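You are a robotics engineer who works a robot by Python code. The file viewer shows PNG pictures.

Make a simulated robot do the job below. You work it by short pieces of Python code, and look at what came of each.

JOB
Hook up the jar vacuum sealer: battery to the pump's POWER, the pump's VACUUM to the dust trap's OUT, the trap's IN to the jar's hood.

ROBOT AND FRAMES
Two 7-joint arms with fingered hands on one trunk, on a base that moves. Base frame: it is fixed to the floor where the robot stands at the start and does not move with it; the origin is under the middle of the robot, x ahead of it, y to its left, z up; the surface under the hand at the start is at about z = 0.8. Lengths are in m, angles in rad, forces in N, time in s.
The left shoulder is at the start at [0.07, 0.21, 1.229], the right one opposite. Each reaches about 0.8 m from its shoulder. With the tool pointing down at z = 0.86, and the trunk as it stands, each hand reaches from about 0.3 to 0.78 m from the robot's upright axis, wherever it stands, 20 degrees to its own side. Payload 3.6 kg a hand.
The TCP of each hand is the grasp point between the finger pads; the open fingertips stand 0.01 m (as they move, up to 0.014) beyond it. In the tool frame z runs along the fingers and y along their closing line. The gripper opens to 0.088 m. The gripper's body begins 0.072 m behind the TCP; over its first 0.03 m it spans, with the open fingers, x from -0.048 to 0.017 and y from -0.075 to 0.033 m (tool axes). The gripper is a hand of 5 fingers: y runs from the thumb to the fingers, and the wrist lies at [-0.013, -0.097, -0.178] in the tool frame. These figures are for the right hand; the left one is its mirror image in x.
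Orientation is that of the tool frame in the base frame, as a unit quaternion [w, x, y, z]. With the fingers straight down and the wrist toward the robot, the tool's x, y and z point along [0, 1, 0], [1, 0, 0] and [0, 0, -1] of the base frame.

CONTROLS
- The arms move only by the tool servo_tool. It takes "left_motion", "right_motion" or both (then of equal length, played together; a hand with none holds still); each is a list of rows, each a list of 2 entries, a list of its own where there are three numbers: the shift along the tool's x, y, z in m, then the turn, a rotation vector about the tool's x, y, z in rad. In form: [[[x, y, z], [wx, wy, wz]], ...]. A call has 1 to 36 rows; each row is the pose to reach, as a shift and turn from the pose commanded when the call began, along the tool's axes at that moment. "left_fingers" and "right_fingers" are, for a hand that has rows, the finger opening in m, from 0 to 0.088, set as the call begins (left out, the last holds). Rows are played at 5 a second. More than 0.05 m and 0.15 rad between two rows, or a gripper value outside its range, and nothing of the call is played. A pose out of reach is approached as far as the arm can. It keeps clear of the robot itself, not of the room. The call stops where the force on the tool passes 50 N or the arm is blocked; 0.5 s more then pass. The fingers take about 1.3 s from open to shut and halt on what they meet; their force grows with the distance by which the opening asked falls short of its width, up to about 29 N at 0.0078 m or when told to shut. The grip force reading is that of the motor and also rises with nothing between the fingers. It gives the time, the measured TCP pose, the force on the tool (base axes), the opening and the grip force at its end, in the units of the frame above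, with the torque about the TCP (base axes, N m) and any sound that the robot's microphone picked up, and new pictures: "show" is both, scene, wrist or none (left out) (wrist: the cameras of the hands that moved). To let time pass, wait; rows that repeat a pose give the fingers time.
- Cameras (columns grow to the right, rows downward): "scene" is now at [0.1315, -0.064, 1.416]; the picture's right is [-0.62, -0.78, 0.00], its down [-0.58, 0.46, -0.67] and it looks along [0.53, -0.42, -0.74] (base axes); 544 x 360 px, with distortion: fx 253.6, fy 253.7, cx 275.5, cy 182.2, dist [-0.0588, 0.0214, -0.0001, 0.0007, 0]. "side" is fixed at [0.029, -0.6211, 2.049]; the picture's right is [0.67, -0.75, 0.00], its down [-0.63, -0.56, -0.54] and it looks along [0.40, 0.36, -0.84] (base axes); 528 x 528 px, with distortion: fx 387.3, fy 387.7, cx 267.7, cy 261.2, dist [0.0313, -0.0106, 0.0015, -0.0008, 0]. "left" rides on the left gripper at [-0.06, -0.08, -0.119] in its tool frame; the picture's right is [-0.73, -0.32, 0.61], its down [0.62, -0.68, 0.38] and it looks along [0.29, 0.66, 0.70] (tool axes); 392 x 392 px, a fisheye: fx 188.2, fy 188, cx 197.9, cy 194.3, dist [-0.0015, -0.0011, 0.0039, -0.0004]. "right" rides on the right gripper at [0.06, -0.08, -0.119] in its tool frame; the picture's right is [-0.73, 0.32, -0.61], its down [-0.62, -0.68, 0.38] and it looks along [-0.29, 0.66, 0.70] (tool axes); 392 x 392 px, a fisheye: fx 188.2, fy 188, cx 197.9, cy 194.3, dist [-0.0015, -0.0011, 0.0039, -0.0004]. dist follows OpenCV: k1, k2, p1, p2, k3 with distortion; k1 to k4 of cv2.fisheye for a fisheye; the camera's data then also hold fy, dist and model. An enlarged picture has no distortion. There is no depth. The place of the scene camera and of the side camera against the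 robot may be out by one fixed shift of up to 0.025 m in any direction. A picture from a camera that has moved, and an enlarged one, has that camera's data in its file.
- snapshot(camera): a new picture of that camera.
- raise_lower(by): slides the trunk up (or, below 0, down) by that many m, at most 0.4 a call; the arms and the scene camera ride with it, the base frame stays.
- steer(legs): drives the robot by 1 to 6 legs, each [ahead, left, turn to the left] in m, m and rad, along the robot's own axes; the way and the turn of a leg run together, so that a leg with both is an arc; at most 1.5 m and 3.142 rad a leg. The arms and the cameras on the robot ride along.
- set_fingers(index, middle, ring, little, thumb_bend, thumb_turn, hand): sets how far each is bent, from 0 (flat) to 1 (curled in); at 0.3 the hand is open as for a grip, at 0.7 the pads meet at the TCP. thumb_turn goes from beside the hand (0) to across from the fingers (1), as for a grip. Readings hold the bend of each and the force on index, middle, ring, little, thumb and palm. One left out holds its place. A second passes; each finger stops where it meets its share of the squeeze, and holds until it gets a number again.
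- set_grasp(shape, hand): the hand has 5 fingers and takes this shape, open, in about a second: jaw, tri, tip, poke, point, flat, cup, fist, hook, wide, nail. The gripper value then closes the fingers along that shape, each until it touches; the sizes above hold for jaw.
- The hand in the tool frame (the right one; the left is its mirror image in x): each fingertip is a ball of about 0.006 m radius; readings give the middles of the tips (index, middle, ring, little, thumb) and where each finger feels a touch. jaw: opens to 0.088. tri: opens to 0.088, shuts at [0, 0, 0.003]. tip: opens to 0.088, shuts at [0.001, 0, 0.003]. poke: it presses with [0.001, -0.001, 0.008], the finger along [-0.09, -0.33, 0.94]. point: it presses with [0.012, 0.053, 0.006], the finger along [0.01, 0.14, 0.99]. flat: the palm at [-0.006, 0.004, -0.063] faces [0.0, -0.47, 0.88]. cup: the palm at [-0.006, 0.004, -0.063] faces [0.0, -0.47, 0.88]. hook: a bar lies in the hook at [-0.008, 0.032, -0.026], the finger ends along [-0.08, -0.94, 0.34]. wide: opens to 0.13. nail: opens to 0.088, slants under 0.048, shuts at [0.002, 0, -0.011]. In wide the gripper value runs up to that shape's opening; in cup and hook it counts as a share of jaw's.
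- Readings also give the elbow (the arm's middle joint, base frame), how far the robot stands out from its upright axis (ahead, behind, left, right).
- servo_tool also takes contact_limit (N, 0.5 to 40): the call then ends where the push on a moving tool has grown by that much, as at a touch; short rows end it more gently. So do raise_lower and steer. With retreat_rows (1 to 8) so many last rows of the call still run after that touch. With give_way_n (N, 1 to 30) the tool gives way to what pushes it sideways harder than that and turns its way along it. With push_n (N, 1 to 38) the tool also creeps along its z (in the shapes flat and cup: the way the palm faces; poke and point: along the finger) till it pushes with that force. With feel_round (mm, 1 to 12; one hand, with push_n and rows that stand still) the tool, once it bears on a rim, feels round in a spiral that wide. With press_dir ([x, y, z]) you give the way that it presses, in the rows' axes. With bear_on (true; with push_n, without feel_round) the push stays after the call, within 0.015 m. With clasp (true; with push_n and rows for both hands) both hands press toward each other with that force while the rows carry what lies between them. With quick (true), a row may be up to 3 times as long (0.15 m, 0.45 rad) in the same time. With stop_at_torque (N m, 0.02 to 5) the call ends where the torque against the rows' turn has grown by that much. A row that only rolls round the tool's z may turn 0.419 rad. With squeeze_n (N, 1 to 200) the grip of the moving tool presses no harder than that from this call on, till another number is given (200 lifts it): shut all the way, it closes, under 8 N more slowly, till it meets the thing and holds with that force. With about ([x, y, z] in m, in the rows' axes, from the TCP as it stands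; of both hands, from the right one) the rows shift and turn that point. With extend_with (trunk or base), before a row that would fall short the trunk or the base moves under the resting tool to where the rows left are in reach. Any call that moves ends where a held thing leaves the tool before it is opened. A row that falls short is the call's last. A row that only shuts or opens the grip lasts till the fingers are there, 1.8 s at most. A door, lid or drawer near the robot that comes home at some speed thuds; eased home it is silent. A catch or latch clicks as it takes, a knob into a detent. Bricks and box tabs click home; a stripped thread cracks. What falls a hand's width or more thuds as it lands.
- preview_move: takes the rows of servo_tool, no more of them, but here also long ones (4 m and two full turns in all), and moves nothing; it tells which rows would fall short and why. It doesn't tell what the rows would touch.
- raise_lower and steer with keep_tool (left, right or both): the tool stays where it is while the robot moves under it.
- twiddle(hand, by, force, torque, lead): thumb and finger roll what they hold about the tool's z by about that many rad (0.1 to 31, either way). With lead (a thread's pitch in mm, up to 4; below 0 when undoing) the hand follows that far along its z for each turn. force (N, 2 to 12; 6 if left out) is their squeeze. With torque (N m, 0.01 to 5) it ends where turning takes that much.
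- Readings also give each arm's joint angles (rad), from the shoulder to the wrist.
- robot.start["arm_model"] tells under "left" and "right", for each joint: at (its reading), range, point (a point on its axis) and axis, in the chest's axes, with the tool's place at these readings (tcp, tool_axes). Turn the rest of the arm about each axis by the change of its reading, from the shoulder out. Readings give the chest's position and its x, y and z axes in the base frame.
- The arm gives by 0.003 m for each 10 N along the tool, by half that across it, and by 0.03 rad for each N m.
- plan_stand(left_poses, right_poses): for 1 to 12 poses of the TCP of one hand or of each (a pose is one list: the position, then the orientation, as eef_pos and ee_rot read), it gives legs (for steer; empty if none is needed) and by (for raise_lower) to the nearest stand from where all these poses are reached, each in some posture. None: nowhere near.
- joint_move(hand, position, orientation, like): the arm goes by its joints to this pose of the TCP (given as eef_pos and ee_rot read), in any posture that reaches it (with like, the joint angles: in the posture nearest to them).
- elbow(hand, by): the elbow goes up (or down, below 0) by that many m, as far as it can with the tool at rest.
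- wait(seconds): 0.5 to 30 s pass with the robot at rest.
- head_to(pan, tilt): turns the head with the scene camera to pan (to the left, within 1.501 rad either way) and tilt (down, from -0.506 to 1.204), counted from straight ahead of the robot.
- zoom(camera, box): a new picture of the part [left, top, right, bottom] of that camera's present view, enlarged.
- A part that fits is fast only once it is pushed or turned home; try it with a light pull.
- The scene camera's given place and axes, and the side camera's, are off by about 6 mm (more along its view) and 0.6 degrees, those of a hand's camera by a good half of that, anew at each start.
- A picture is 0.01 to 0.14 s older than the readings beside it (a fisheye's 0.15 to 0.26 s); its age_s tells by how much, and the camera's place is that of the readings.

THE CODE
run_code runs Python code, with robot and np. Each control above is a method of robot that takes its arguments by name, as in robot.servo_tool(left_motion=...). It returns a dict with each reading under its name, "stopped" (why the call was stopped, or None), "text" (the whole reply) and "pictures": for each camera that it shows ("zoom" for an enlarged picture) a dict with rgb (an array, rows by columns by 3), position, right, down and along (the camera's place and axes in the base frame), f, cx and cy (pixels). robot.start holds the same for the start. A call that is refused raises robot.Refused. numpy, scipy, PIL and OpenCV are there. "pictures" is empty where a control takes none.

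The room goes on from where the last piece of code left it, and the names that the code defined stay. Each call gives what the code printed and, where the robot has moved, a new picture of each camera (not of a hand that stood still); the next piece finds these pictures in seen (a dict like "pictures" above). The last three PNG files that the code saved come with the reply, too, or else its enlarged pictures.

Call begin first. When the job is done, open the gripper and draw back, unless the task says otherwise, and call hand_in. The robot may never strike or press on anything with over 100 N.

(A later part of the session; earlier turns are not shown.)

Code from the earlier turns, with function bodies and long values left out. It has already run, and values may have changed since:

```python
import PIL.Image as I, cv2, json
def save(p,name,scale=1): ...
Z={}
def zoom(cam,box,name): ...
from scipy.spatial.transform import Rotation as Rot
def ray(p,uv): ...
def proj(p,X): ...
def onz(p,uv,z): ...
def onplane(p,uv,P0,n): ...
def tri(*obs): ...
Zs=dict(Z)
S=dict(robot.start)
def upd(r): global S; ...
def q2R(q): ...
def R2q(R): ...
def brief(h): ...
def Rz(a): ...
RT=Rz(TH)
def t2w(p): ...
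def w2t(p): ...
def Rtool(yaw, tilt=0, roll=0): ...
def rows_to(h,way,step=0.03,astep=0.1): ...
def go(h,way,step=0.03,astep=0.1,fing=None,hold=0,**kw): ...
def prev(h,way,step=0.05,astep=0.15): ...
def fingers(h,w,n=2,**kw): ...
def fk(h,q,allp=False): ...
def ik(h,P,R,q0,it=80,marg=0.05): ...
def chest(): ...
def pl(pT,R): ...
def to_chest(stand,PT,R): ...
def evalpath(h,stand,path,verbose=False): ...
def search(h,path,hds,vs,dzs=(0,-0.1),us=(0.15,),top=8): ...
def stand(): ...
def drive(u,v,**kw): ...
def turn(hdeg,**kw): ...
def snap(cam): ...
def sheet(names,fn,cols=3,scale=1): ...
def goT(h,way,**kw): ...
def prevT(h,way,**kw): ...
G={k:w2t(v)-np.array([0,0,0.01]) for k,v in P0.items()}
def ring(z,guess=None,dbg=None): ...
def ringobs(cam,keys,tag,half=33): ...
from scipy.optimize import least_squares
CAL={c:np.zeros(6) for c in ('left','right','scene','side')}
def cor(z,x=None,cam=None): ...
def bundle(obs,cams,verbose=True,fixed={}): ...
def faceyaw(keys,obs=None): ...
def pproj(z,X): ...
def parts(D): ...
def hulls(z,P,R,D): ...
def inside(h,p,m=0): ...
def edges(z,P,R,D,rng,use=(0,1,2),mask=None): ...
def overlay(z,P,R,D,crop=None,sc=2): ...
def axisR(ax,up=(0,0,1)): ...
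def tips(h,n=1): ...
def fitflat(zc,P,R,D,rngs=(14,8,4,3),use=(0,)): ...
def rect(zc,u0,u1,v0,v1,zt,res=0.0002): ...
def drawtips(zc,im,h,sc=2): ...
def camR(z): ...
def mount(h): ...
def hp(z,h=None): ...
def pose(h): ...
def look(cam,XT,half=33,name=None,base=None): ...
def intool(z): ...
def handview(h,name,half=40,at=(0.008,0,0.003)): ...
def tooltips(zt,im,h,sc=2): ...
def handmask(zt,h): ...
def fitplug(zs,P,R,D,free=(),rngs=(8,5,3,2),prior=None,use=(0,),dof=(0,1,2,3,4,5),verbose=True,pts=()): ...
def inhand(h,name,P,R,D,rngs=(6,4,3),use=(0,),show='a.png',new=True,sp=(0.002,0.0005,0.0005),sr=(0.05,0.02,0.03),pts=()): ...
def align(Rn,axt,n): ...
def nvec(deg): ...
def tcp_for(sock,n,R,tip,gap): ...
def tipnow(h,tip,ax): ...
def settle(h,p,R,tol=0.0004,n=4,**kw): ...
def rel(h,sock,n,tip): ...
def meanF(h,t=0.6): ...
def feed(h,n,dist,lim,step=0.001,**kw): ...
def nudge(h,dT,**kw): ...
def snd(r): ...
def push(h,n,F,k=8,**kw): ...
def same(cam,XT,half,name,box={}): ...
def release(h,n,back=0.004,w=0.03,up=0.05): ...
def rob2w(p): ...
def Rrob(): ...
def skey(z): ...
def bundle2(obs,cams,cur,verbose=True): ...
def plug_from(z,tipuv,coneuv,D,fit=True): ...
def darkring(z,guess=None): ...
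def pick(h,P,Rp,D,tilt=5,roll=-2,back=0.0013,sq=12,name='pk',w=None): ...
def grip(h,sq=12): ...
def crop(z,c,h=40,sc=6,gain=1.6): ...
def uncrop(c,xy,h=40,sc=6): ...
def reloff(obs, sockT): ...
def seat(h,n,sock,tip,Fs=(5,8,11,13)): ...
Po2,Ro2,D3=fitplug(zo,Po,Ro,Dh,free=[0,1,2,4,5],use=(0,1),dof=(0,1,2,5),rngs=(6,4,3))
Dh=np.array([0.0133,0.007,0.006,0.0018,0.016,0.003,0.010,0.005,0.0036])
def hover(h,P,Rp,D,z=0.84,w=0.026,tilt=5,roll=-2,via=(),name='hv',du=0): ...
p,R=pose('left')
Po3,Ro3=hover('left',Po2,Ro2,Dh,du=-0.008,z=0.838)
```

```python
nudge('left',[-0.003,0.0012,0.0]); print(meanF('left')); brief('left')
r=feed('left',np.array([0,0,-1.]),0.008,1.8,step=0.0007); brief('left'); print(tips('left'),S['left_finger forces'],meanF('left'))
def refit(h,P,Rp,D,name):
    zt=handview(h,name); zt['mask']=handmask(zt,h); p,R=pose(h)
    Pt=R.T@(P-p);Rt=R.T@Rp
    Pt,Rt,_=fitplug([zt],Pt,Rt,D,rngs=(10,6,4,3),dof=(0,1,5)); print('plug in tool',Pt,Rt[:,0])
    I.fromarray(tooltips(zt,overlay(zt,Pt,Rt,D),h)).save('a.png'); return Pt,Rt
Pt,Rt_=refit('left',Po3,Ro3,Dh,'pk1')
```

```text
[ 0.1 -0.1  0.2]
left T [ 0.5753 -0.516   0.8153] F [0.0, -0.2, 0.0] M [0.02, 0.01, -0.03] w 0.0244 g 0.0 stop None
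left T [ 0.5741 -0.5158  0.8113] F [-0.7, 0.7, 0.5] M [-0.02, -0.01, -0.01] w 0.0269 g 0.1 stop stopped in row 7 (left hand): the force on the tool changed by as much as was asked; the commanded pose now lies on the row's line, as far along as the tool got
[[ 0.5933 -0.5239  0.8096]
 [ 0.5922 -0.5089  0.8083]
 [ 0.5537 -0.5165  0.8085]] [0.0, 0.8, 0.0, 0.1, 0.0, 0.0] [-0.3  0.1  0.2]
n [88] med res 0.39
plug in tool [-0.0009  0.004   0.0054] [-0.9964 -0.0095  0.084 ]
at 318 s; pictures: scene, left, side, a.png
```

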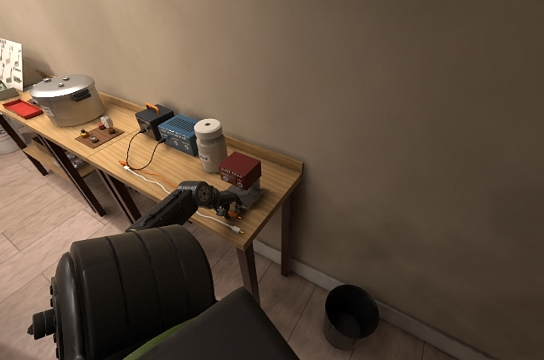

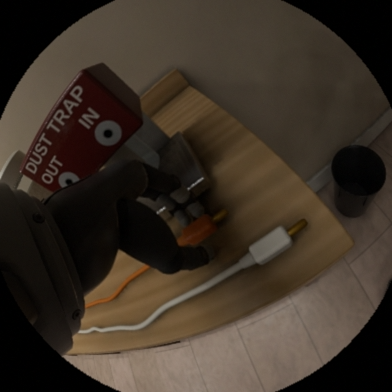

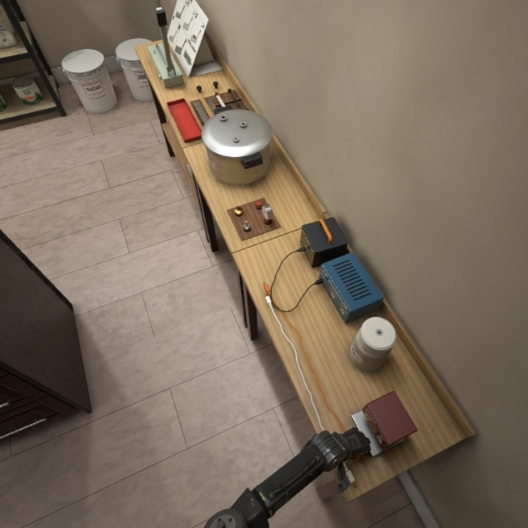

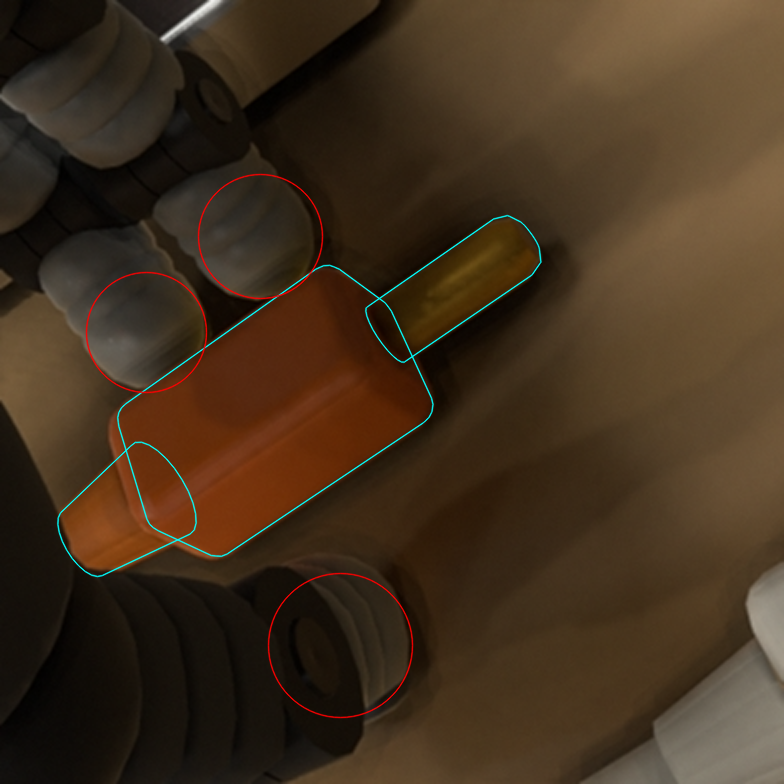

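```python
nudge('left',[0,0.0006,0]); grip('left')
Ph,Rh=inhand('left','o1',Pt-[0,0.003,0],Rt_,Dh,sp=(0.002,0.003,0.0003),sr=(0.05,0.01,0.05),rngs=(14,8,5,3),show='a.png')
p,R=pose('left')
r=go('left',[(p+[0,0,0.012],R),(t2w([0.578,-0.57,0.832]),R)],step=0.006,contact_limit=4); brief('left')
look('side',[0.56,-0.02,0.81],half=44,name='d0')
r=go('left',[(t2w([0.588,-0.62,0.832]),R)],step=0.006,contact_limit=4); brief('left'); print(meanF('left'))
look('side',[0.56,-0.02,0.81],half=44,name='d'); sheet(['d0','d'],'b.png')
```

```text
left T [ 0.574  -0.5153  0.8114] F [0.3, -1.0, 0.9] M [0.01, -0.02, 0.0] w 0.0075 g 12.7 stop None
[6.5, 6.8, 0.0, 0.1, 12.7, 0.0] [[-0.0079, 0.0083, 0.0048], [0.0081, 0.0091, 0.003], [0.0209, -0.0043, -0.0557], [0.0306, -0.0051, -0.0591], [0.0008, -0.0131, 0.0018]]
n [64] med res 0.26
in hand [-0.0014 -0.0006  0.0053] axis [-0.9949 -0.0573  0.0832] tip [-0.0305 -0.0023  0.0078] y0 -0.0022
left T [ 0.5795 -0.5688  0.8338] F [0.6, -0.1, 0.3] M [0.01, -0.02, 0.0] w 0.0068 g 11.9 stop None
left T [ 0.5808 -0.5792  0.8341] F [0.0, 0.1, -0.7] M [-0.04, 0.01, -0.03] w 0.0068 g 12.3 stop None
[ 0.1 -0.   0.1]
at 327 s; pictures: scene, left, side, a.png, b.png
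```

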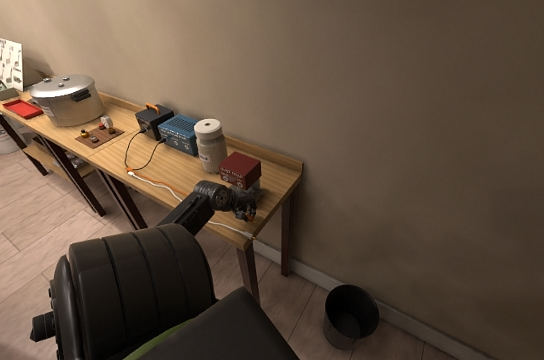

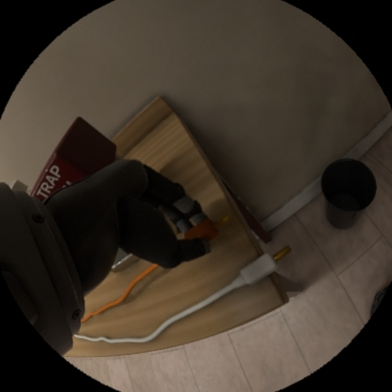

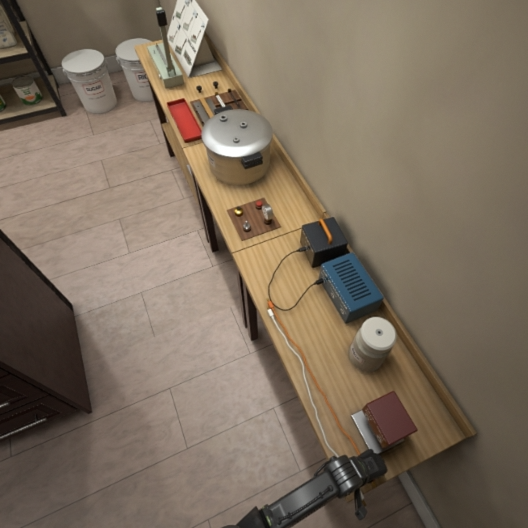

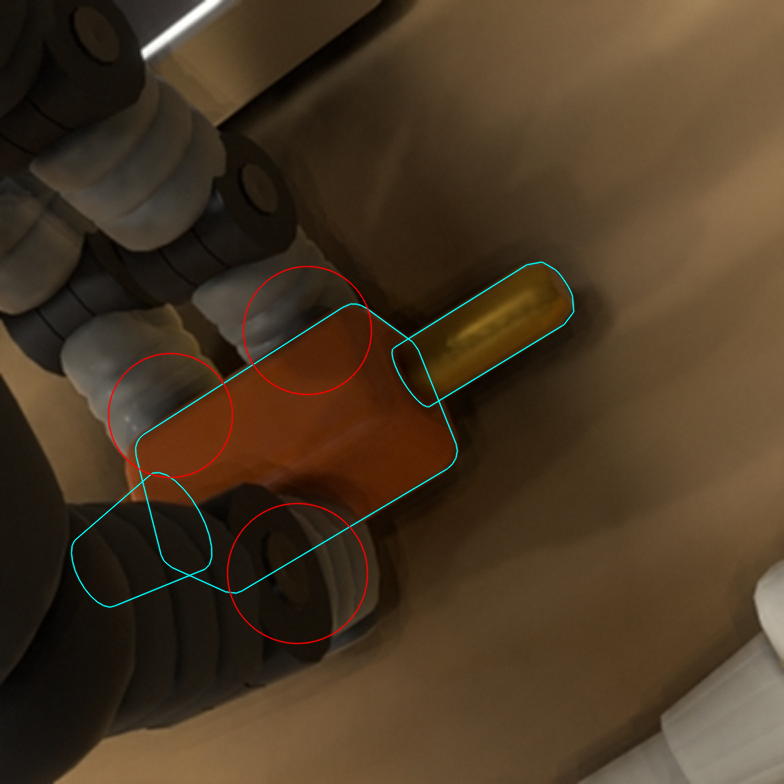

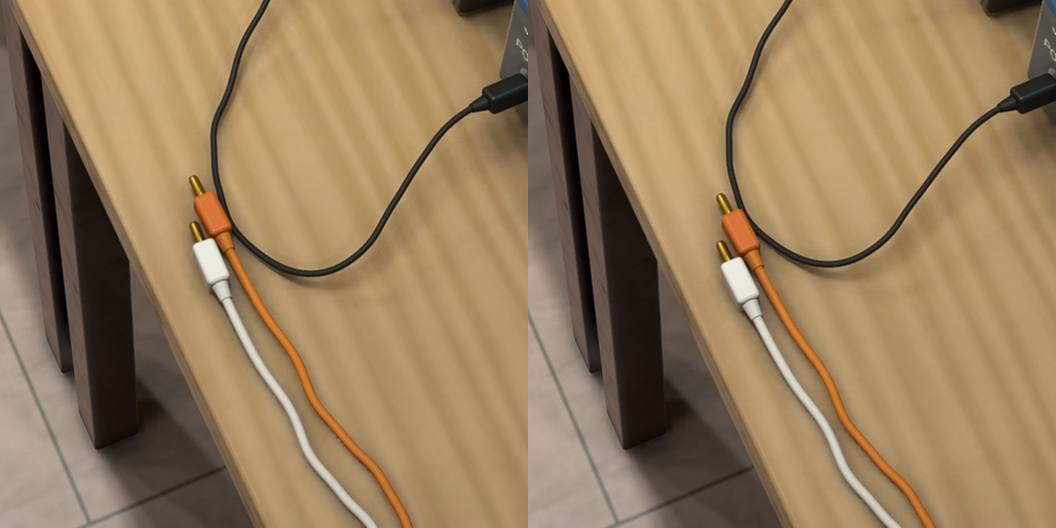

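```python
print(r['text'][-700:])
zc=cor(look('left',[0.53,-0.60,0.806],half=45,name='w1')); save(zc,'a.png',2)
def topview(z,u0=0.46,u1=0.78,v0=-0.66,v1=0.26,zt=0.804,res=0.0007,off=(0,0,0)):
    us=np.arange(u1,u0,-res);vs=np.arange(v1,v0,-res);V,U=np.meshgrid(vs,us)
    X=(np.c_[U.ravel(),V.ravel(),np.full(U.size,zt)]+np.array(off))@RT.T; q=pproj(z,X)
    im=cv2.remap(np.asarray(z['rgb']).astype(np.uint8),q[:,0].reshape(U.shape).astype(np.float32),q[:,1].reshape(U.shape).astype(np.float32),cv2.INTER_CUBIC)
    return im
# calibrate the side camera on known points
C0=dict(Zs['c'],cam='side');B0=dict(Zs['b'],cam='side')
so=[(C0,(238,181),G['bat']),(C0,(292,279),G['power']),(C0,(319,326),G['exh']),(C0,(348,376),G['vac']),(B0,(306,125),G['hood']),(B0,(305,436),G['in']),(C0,(165,180),[0.6804,0.206,0.8065]),(B0,(178,222),[0.6462,-0.2725,0.8065]),(B0,(236,476),[0.5774,-0.517,0.8065]),(B0,(146,389),[0.5345,-0.413,0.8065])]
def calib(cam,so):
    f=lambda x:np.r_[np.concatenate([pproj(cor(z,x),[t2w(X)])[0]-uv for z,uv,X in so]),x[:3]/0.015,x[3:]/0.01]
    s=least_squares(f,np.zeros(6),x_scale=0.001); print(s.x,s.fun[:-6].round(1)); CAL[cam]=s.x
calib('side',so)
def tablemap(fn='m.png',v0=-0.66,v1=0.26,res=0.0007):
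    out=None
    for vc in np.arange(v0+0.115,v1,0.23):
        z=cor(look('side',[0.60,vc,0.805],half=62)); im=topview(z,v0=v0,v1=v1,res=res)
        if out is None: out=im
        else:
            k=int((v1-(vc-0.115))/res); out[:,:k]=im[:,:k]
    out=np.ascontiguousarray(out)
    for v in np.arange(np.ceil(v0*10)/10,v1,0.1):
        x=int((v1-v)/res); cv2.putText(out,'%.1f'%v,(x-14,out.shape[0]-6),0,0.45,(255,255,0),1)
        for u in (0.5,0.6,0.7): cv2.drawMarker(out,(x,int((0.78-u)/res)),(0,0,255),0,8,1)
    I.fromarray(out).save(fn)
tablemap()
```

```text
0.95, 0.96, 0.56, 1.0]
right_finger forces: [0.0, 0.0, 0.1, 0.1, 0.0, 0.1]
right_fingertips: [[0.007, 0.0208, 0.0041], [-0.0072, 0.0212, 0.003], [-0.0215, -0.0062, -0.0474], [-0.031, -0.0072, -0.0523], [-0.0001, -0.0221, 0.002]]
right_joint angles: [0.126, 2.553, -0.812, 2.183, 0.11, 0.197, 2.07]
right_elbow: [-0.5921, -1.2216, 1.5063]
left joints allow a turn about the tool's z of: [0.873, 0.0]
trunk travel left (down, up): [-0.798, 0.142]
robot x, y, heading: [-0.3552, -0.9043, -0.783]
stands out: [0.409, 0.267, 0.599, 0.523]
chest position: [-0.3514, -0.8985, 1.2627]
chest axes: [[0.7085, -0.7057, -0.0008], [0.7057, 0.7085, -0.0002], [0.0007, -0.0004, 1.0]]
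head pan, tilt: [0.902, 0.749]
[-0.0035  0.0027  0.0134 -0.005   0.0039  0.0001] [ 0.1 -0.1 -1.1  0.3  0.2  0.7  0.8  0.3 -0.3 -0.1 -0.4 -0.3  0.5 -0.2 -0.8 -2.   0.2  0.4  0.6  1. ]
at 327 s; pictures: a.png, m.png
```

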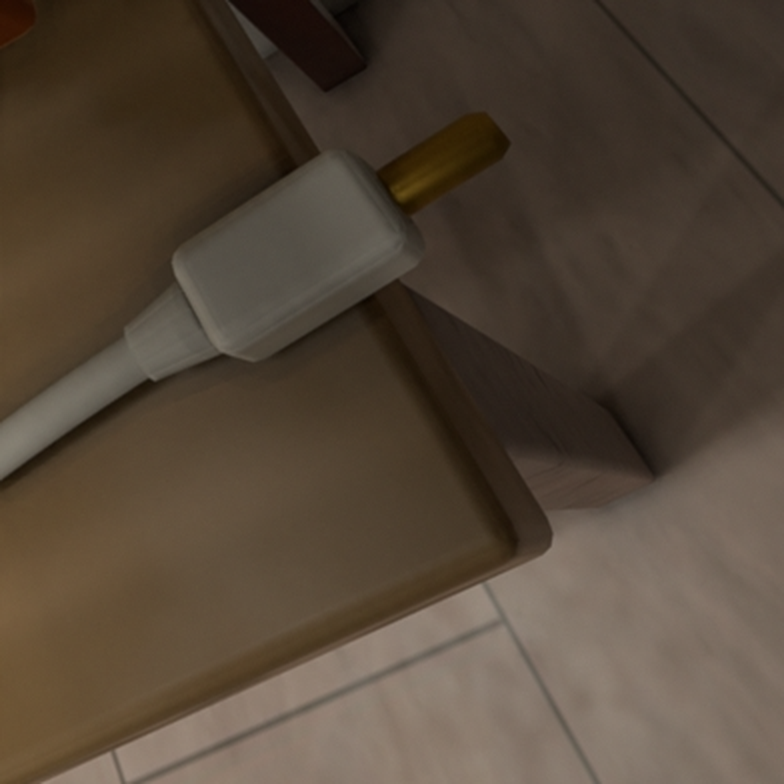

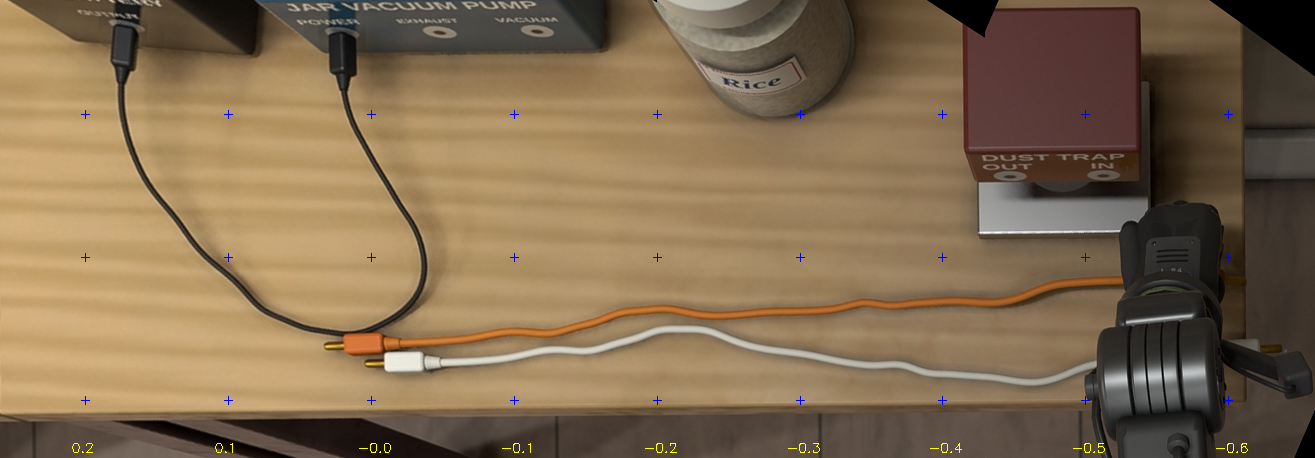

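```python
print(S['left_joint angles'])
Ph,Rh=inhand('left','o2',Ph,Rh,Dh,show='a.png')
way=[([0.568,-0.54,0.86],Rtool(10,-5,0)),([0.572,-0.49,0.90],Rtool(45,-5,5))]
prevT('left',way); goT('left',way,step=0.008,astep=0.06,contact_limit=4); print(S['left_joint angles'])
tablemap()
```

```text
[2.728, 2.557, -2.56, 1.658, 0.836, -0.906, -0.075]
n [64] med res 0.31
in hand [-0.0008 -0.0006  0.0052] axis [-0.9946 -0.0624  0.0824] tip [-0.0299 -0.0024  0.0076] y0 -0.0021
every row is in reach
left fingertips at the last pose, as now bent (base frame): [[0.321, -0.691, 0.895], [0.316, -0.676, 0.893], [0.303, -0.661, 0.952], [0.299, -0.652, 0.955], [0.298, -0.689, 0.898]]
left T [ 0.5716 -0.4918  0.8994] F [-0.2, 0.2, -0.7] M [-0.03, -0.02, -0.01] w 0.0068 g 12.3 stop None
[2.545, 2.283, -2.494, 1.726, 0.6, -1.166, 0.96]
at 332 s; pictures: scene, left, side, a.png, m.png
```

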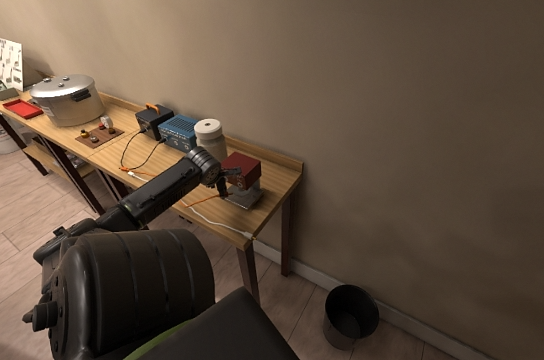

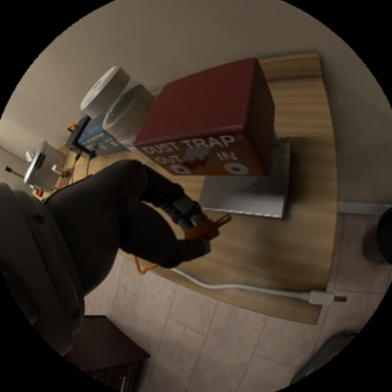

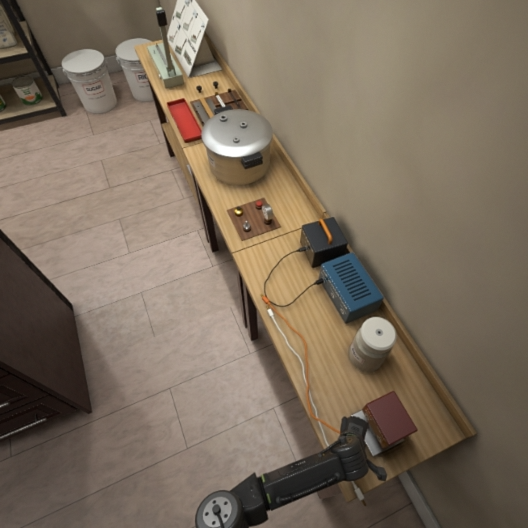

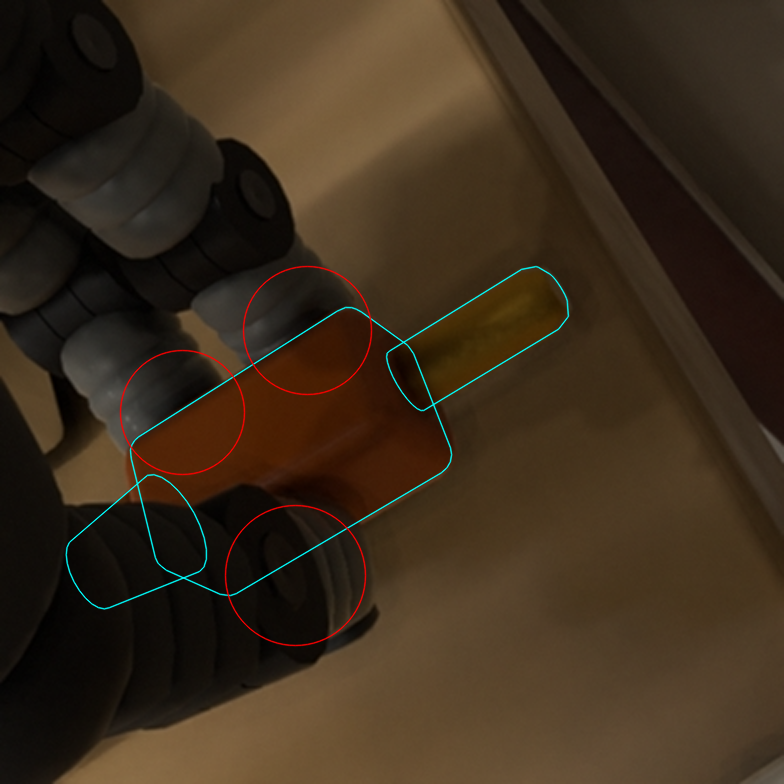

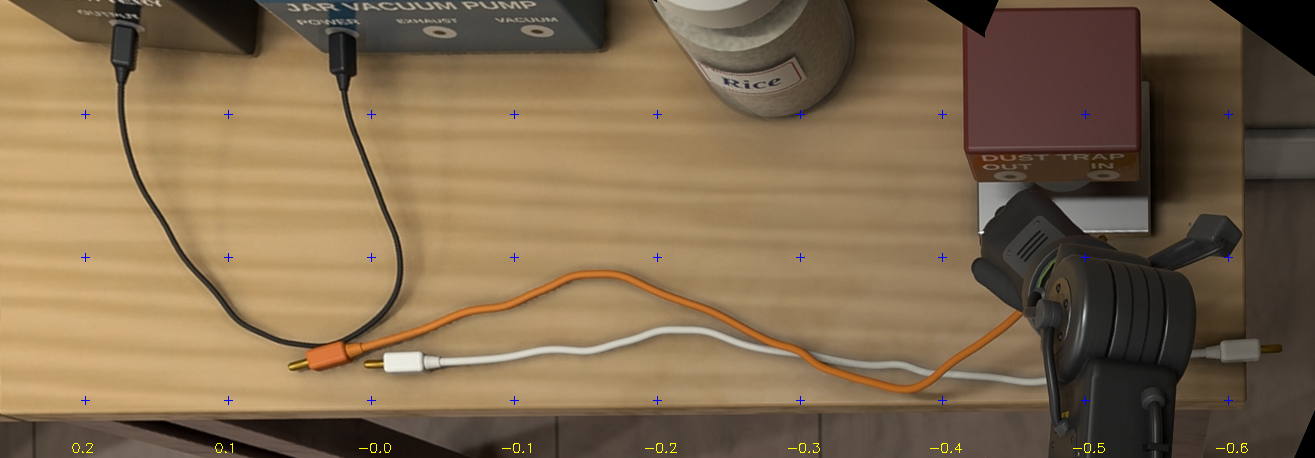

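```python
tipT=Ph+Rh[:,0]*(Dh[0]+Dh[4]); axH=Rh[:,0].copy(); print(tipT,axH,S['left_elbow'])
nT=nvec(0.7); Rins=align(Rtool(90.7,-5,15),axH,nT); sock=G['out']+[0,0.001,-0.0015]
way=[(t2w([0.578,-0.47,0.905]),Rtool(70,-5,10)),(tcp_for(sock,nT,Rins,tipT,0.015),Rins),(tcp_for(sock,nT,Rins,tipT,-0.018),Rins)]
prev('left',way)
r=upd(robot.elbow(hand='left',by=0.15)); brief('left'); print(S['left_joint angles'],S['left_elbow'])
prev('left',way)
```

```text
[-0.0299 -0.0024  0.0076] [-0.9946 -0.0624  0.0824] [-0.044, -0.5658, 1.0946]
every row is in reach
left fingertips at the last pose, as now bent (base frame): [[0.376, -0.665, 0.901], [0.364, -0.659, 0.9], [0.348, -0.651, 0.959], [0.338, -0.647, 0.962], [0.362, -0.68, 0.907]]
left T [ 0.572  -0.492   0.8992] F [-0.7, -0.2, -0.4] M [0.0, 0.02, -0.01] w 0.0068 g 12.4 stop None
[1.618, 1.826, -2.194, 1.728, 0.778, -0.761, 1.541] [0.0233, -0.5466, 1.2412]
every row is in reach
left fingertips at the last pose, as now bent (base frame): [[0.376, -0.665, 0.901], [0.363, -0.658, 0.9], [0.348, -0.65, 0.959], [0.338, -0.647, 0.962], [0.362, -0.68, 0.907]]
at 334 s; pictures: scene, side
```

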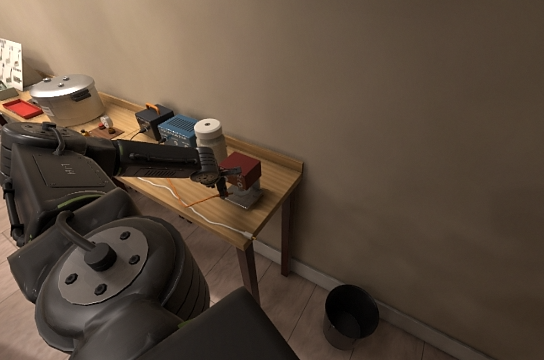

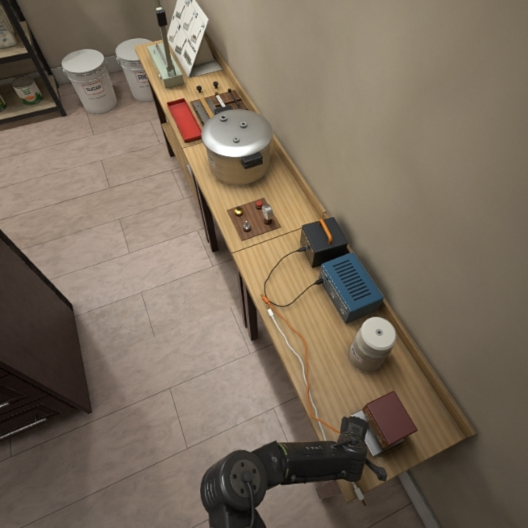

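```python
way=[(t2w([0.580,-0.47,0.905]),Rtool(70,-5,10)),(tcp_for(sock,nT,Rins,tipT,0.012),Rins)]
go('left',way,step=0.008,astep=0.06,contact_limit=4); brief('left'); upd(robot.wait(seconds=0.6))
Ph,Rh=inhand('left','o3',Ph,Rh,Dh,show='a.png')
print(rel('left',sock,nT,tipT))
look('scene',sock,half=30,name='s'); look('side',sock,half=44,name='d'); sheet(['s','d'],'c.png')
tablemap()
```

```text
left T [ 0.5852 -0.4508  0.9065] F [0.3, 0.2, -0.6] M [0.0, 0.02, 0.01] w 0.0064 g 12.4 stop None
n [63] med res 0.28
in hand [-0.0013 -0.0007  0.0052] axis [-0.9951 -0.0509  0.0845] tip [-0.0305 -0.0021  0.0076] y0 -0.0024
[-10.9   0.6  -1.4]
at 339 s; pictures: scene, left, side, a.png, c.png, m.png
```

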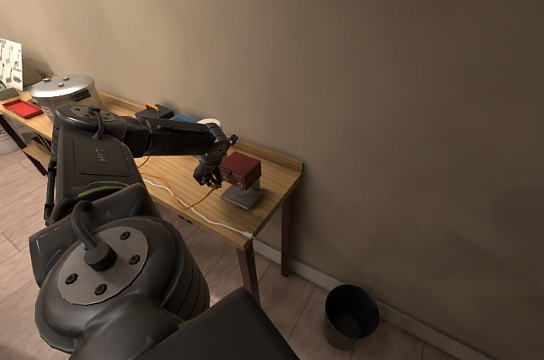

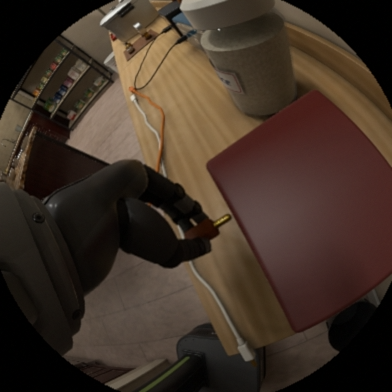

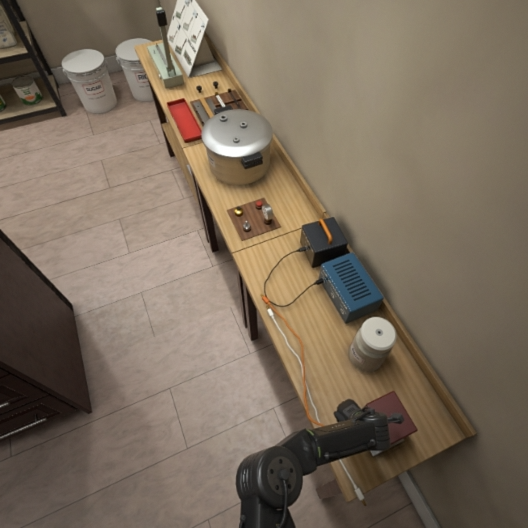

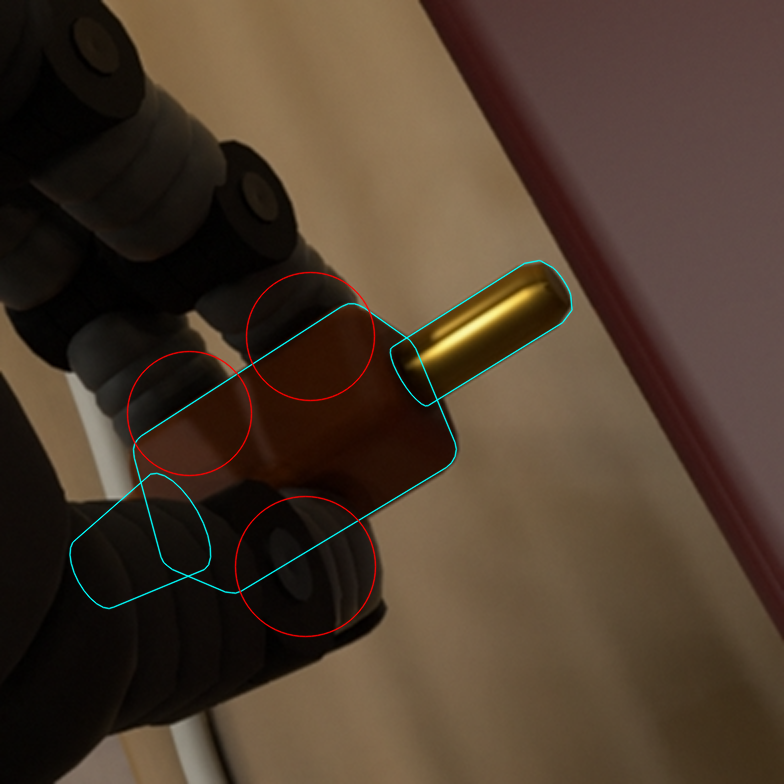

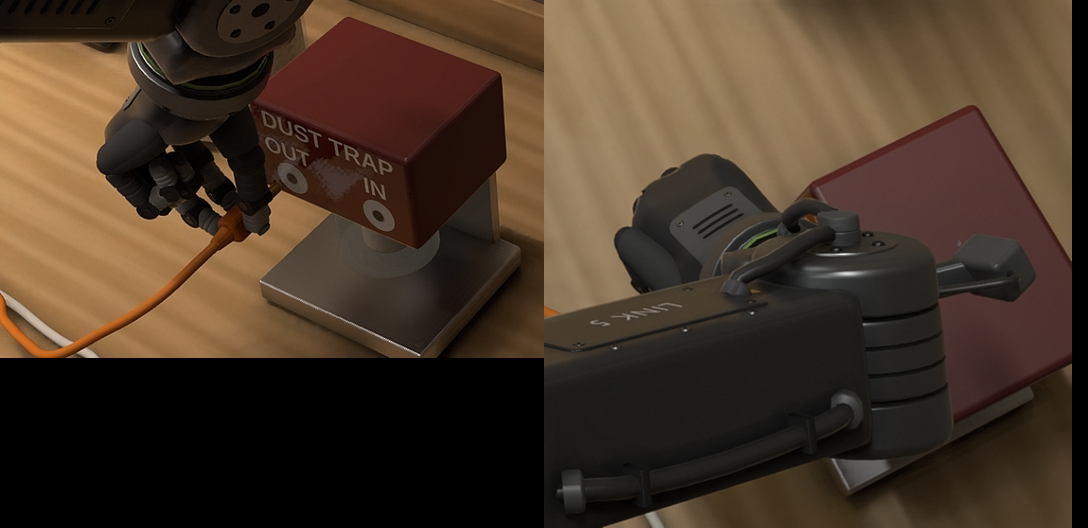

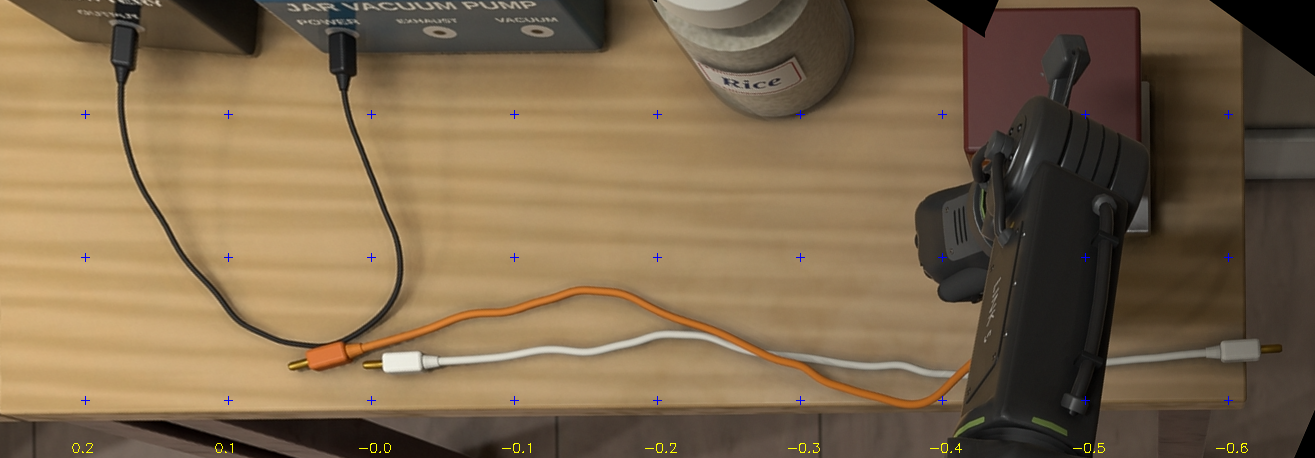

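```python
tipT=np.array([-0.0301,-0.0022,0.0076])
print(settle('left',tcp_for(sock,nT,Rins,tipT,0.003),Rins,tol=0.0008,n=3,contact_limit=3)); print(rel('left',sock,nT,tipT),meanF('left'))
look('scene',sock,half=30,name='s0')
r=feed('left',nT,0.010,2.5); print(r['stopped'],rel('left',sock,nT,tipT),meanF('left'),snd(r))
look('scene',sock,half=30,name='s'); sheet([crop(Z['s0'],(285,185)),crop(Z['s'],(285,185))],'a.png',cols=2)
```

```text
[-0.0008 -0.0005  0.    ]
[-3.8 -0.3  0.1] [ 0.1 -0.  -0.4]
stopped in row 5 (left hand): the force on the tool changed by as much as was asked; the commanded pose now lies on the row's line, as far along as the tool got [-1.  -1.3 -0.9] [-1.5  0.7 -0.6] []
at 344 s; pictures: scene, left, side, a.png
```

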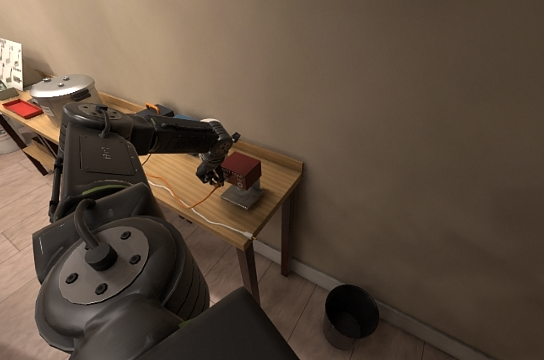

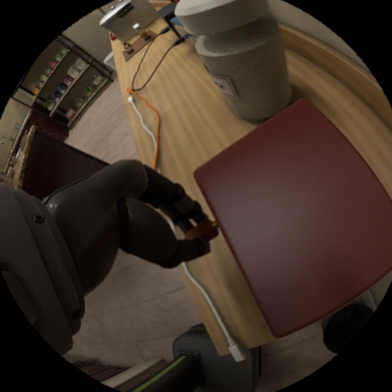

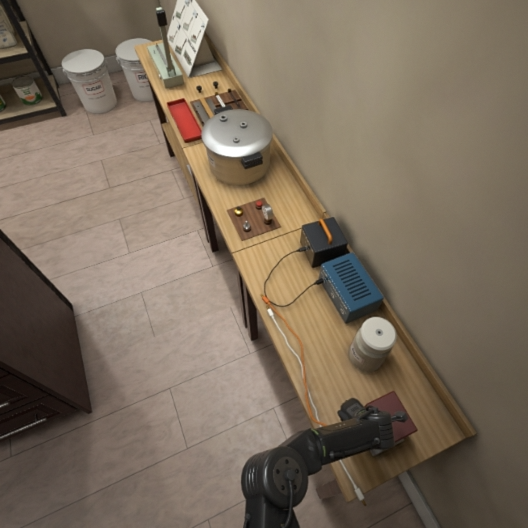

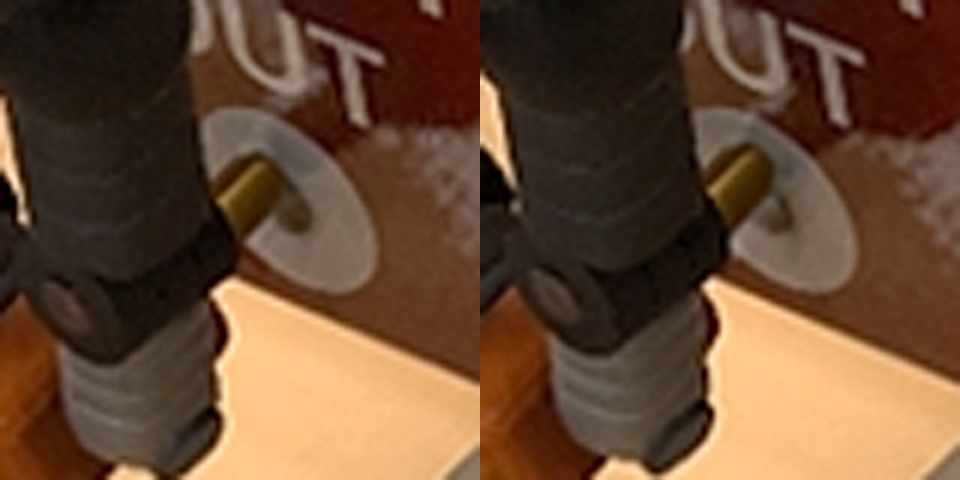

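```python
def faceoff(z,a,hh,sockT,n,gap):
    o,d=ray(z,hh); X0=o+d*((t2w(sockT)-o)@d); e1=np.cross([0,0,1],n) if abs(n[2])<0.9 else t2w([0,1,0]); e2=np.cross(n,e1)
    J=np.array([(pproj(z,[X0+e*1e-3])[0]-pproj(z,[X0])[0]) for e in (n,e1,e2)]).T
    x=np.linalg.solve(J[:,1:],np.array(a)-hh+J[:,0]*gap); print('px/mm',J.round(2).tolist(),'offset e1,e2 mm',x.round(1)); return x
faceoff(Z['s'],uncrop((285,185),(260,173)),uncrop((285,185),(277,200)),sock,nT,2.8)
faceoff(Z['s0'],uncrop((285,185),(252,183)),uncrop((285,185),(277,200)),sock,nT,2.8+1.5)
Ph,Rh=inhand('left','o4',Ph,Rh,Dh,show='a.png')
```

```text
px/mm [[1.16, -1.41, -0.25], [-1.04, -0.63, -1.34]] offset e1,e2 mm [-1.4  6.2]
px/mm [[1.16, -1.41, -0.25], [-1.04, -0.63, -1.34]] offset e1,e2 mm [-1.7  6.2]
n [65] med res 0.38
in hand [-0.0007 -0.0007  0.0052] axis [-0.9957 -0.0491  0.0783] tip [-0.0299 -0.0022  0.0075] y0 -0.0024
at 344 s; pictures: a.png
```

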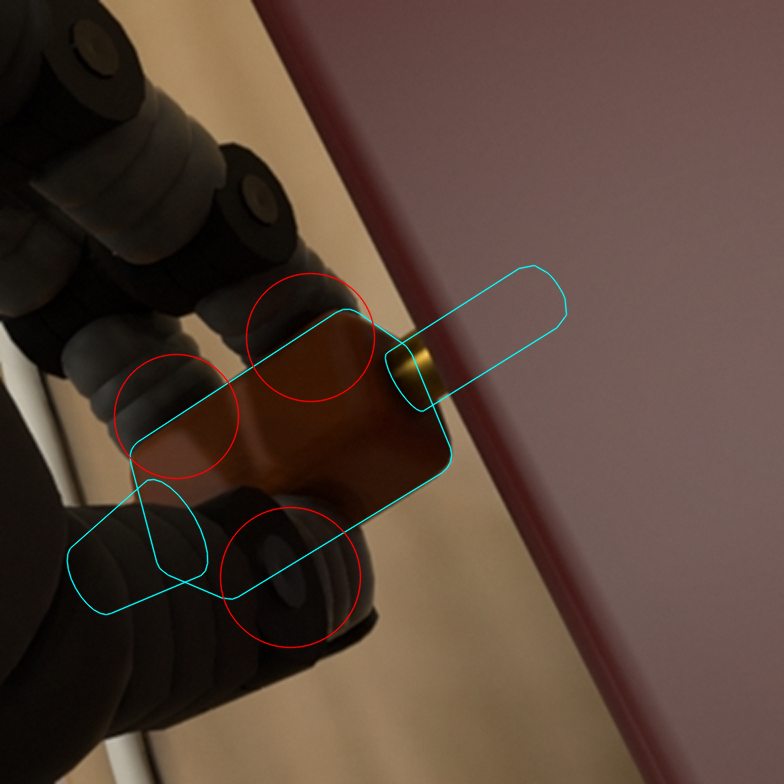

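```python
nudge('left',-0.005*w2t(nT)); print(rel('left',sock,nT,tipT),meanF('left'))
zs=look('scene',sock,half=30,name='s2'); zt=handview('left','o5')
rin=ring(zs,proj(zs,t2w(G['in']))); print(rin['uv'],proj(zs,t2w(G['in'])))
def pinned(z,uv,XT):
    # shift the camera so that known point XT falls on uv
    o,d=ray(z,uv); X=t2w(XT); e=X-(o+d*((X-o)@d)); zz=dict(z); zz['position']=np.array(z['position'])+e; zz.pop('sm',None); return zz
def totool(zc,p,R):
    o=dict(zc); o['position']=R.T@(zc['position']-p)
    for k in('right','down','along'): o[k]=R.T@zc[k]
    return o
zsp=pinned(zs,rin['uv'],G['in']); print('out pred',proj(zsp,t2w(G['out'])),uncrop((285,185),(277,200)))
p,R=hp(Z['o5']); zst=totool(zsp,p,R)
im=overlay(zst,Ph,Rh,Dh,sc=6,crop=330); I.fromarray(np.clip(im*1.5,0,255).astype(np.uint8)).save('a.png'); print(pproj(zst,[Ph]))
```

```text
[-5.8 -0.9  1.4] [-0.1  0.2 -0.1]
[378.3271 215.1298] [361.8127 216.6462]
out pred [291.077  176.1988] [290.75   177.9167]
[[249.1689 214.6698]]
at 346 s; pictures: scene, left, side, a.png
```

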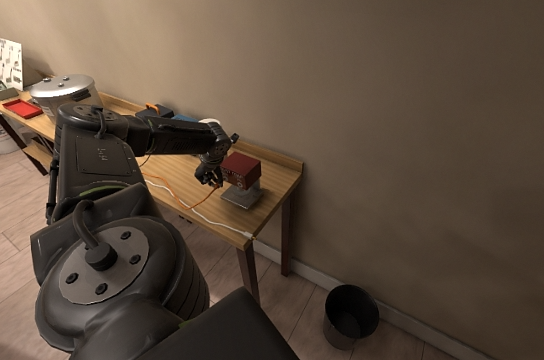

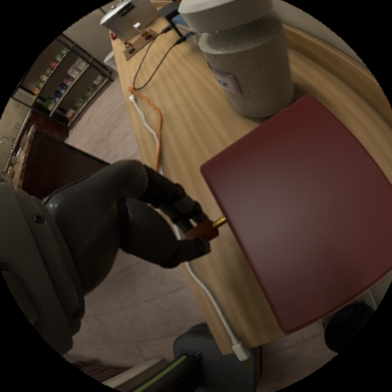

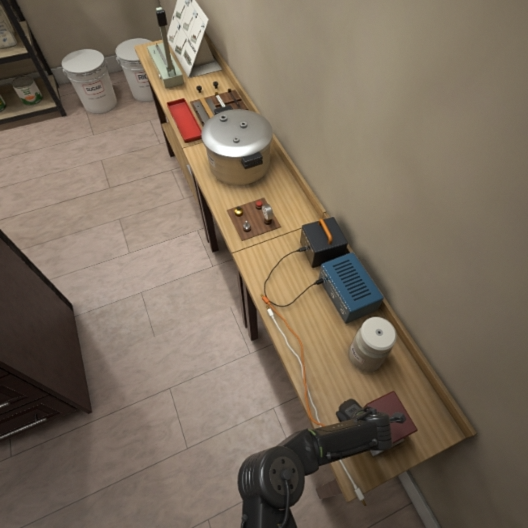

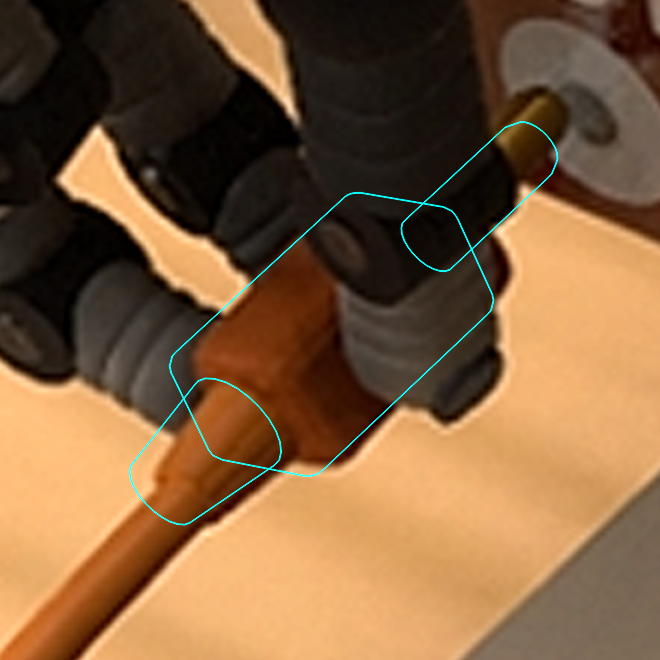

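```python
def unov(z,P,xy,sc=6,crop=330):
    c=(pproj(z,[P])[0]*sc).astype(int); H,W=np.array(z['rgb'].shape[:2])*sc; x0=int(np.clip(c[0]-crop,0,W-2*crop));y0=int(np.clip(c[1]-crop,0,H-2*crop))
    return (np.array(xy)+[x0,y0]+0.5)/sc-0.5
zt['mask']=handmask(zt,'left')
pts=[(zst,[Dh[0]+Dh[4]-0.003,0,0],unov(zst,Ph,(538,120)),1.0),(zst,[-Dh[0]-Dh[6],0,0],unov(zst,Ph,(190,495)),1.0)]
Rn=Rh.copy()
P2_,R2_,_=fitplug([zt],Ph,Rh,Dh,rngs=(5,4,3),use=(0,),pts=pts,prior=lambda p,r:Rot.from_matrix(Rn.T@r).as_rotvec()/np.array([0.1,0.3,0.3]))
print(P2_,R2_[:,0],P2_+R2_[:,0]*(Dh[0]+Dh[4]),S['left_fingertips'])
im=overlay(zst,P2_,R2_,Dh,sc=6,crop=330); sheet([np.clip(im*1.5,0,255).astype(np.uint8),np.clip(overlay(zt,P2_,R2_,Dh)*1.5,0,255).astype(np.uint8)],'a.png')
```

```text
n [64] med res 0.48
[-0.0019 -0.0023  0.0034] [-0.9943 -0.0963 -0.0453] [-0.031  -0.0051  0.0021] [[-0.008, 0.0074, 0.0047], [0.0079, 0.0092, 0.0037], [0.0209, -0.0043, -0.0557], [0.0306, -0.0051, -0.0591], [0.0013, -0.0131, 0.0014]]
at 346 s; pictures: a.png
```

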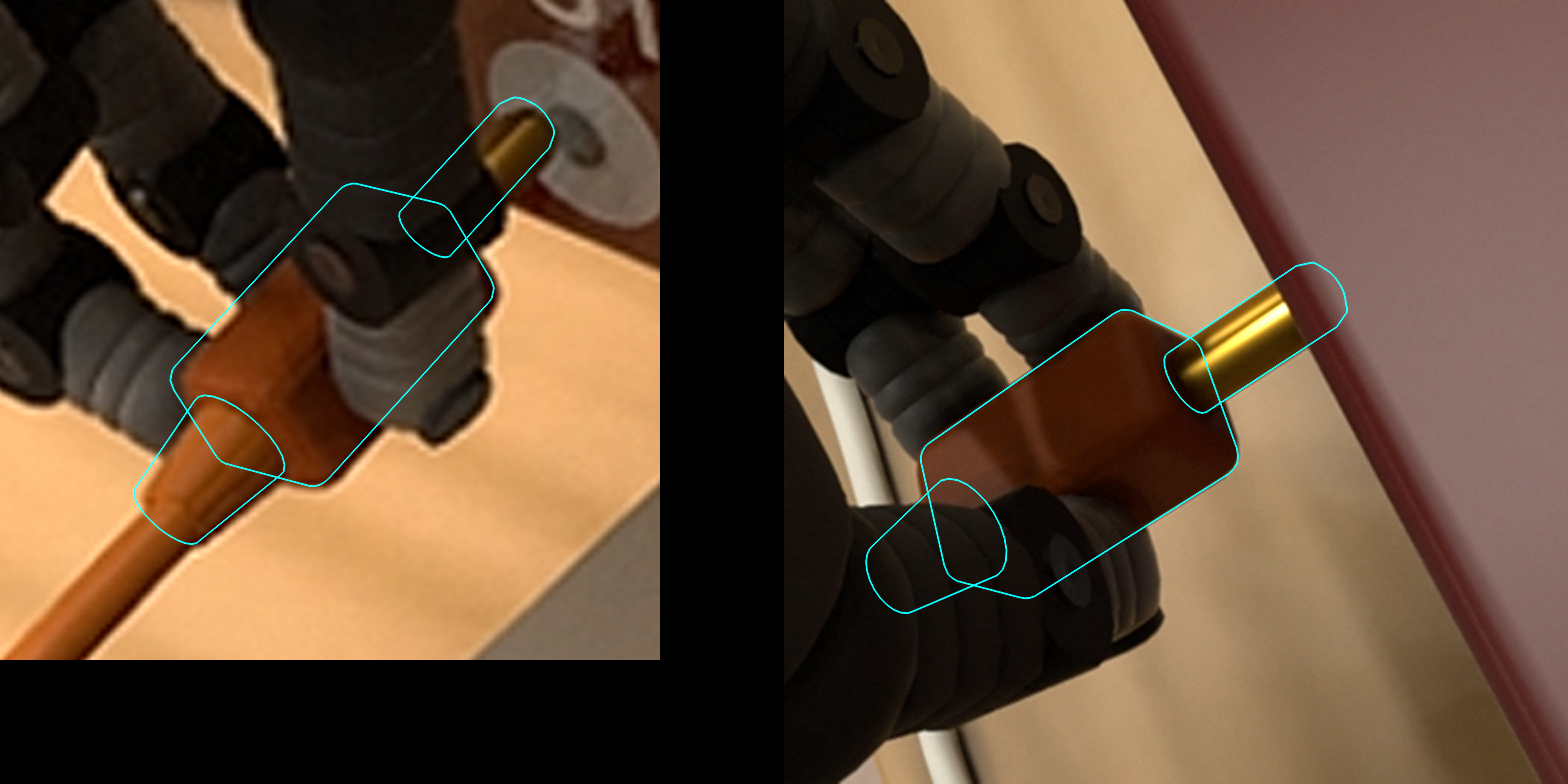

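```python
Ph,Rh=P2_,R2_
tipT=Ph+Rh[:,0]*(Dh[0]+Dh[4]); axH=Rh[:,0].copy(); sock=G['out'].copy()
axA=axH+np.array([0,0.015,0.035]); axA/=np.linalg.norm(axA)
Rins=align(Rtool(90.7,-5,12),axA,nT)
go('left',[(tcp_for(sock,nT,Rins,tipT,0.005),Rins)],step=0.003,astep=0.03,contact_limit=3)
print(settle('left',tcp_for(sock,nT,Rins,tipT,0.003),Rins,tol=0.0008,n=3,contact_limit=3)); print(rel('left',sock,nT,tipT),meanF('left'))
look('scene',sock,half=30,name='s0')
r=feed('left',nT,0.010,2.5); print(r['stopped'],rel('left',sock,nT,tipT),meanF('left'),snd(r))
look('scene',sock,half=30,name='s'); sheet([crop(Z['s0'],(285,185)),crop(Z['s'],(285,185))],'a.png',cols=2)
```

```text
[0.0001 0.0004 0.0004]
[-2.7  0.3  0.3] [ 0.1  0.1 -0.3]
stopped in row 10 (left hand): the force on the tool changed by as much as was asked; the commanded pose now lies on the row's line, as far along as the tool got [ 4.5 -0.8 -0.3] [-1.8  0.5 -1. ] []
at 353 s; pictures: scene, left, side, a.png
```

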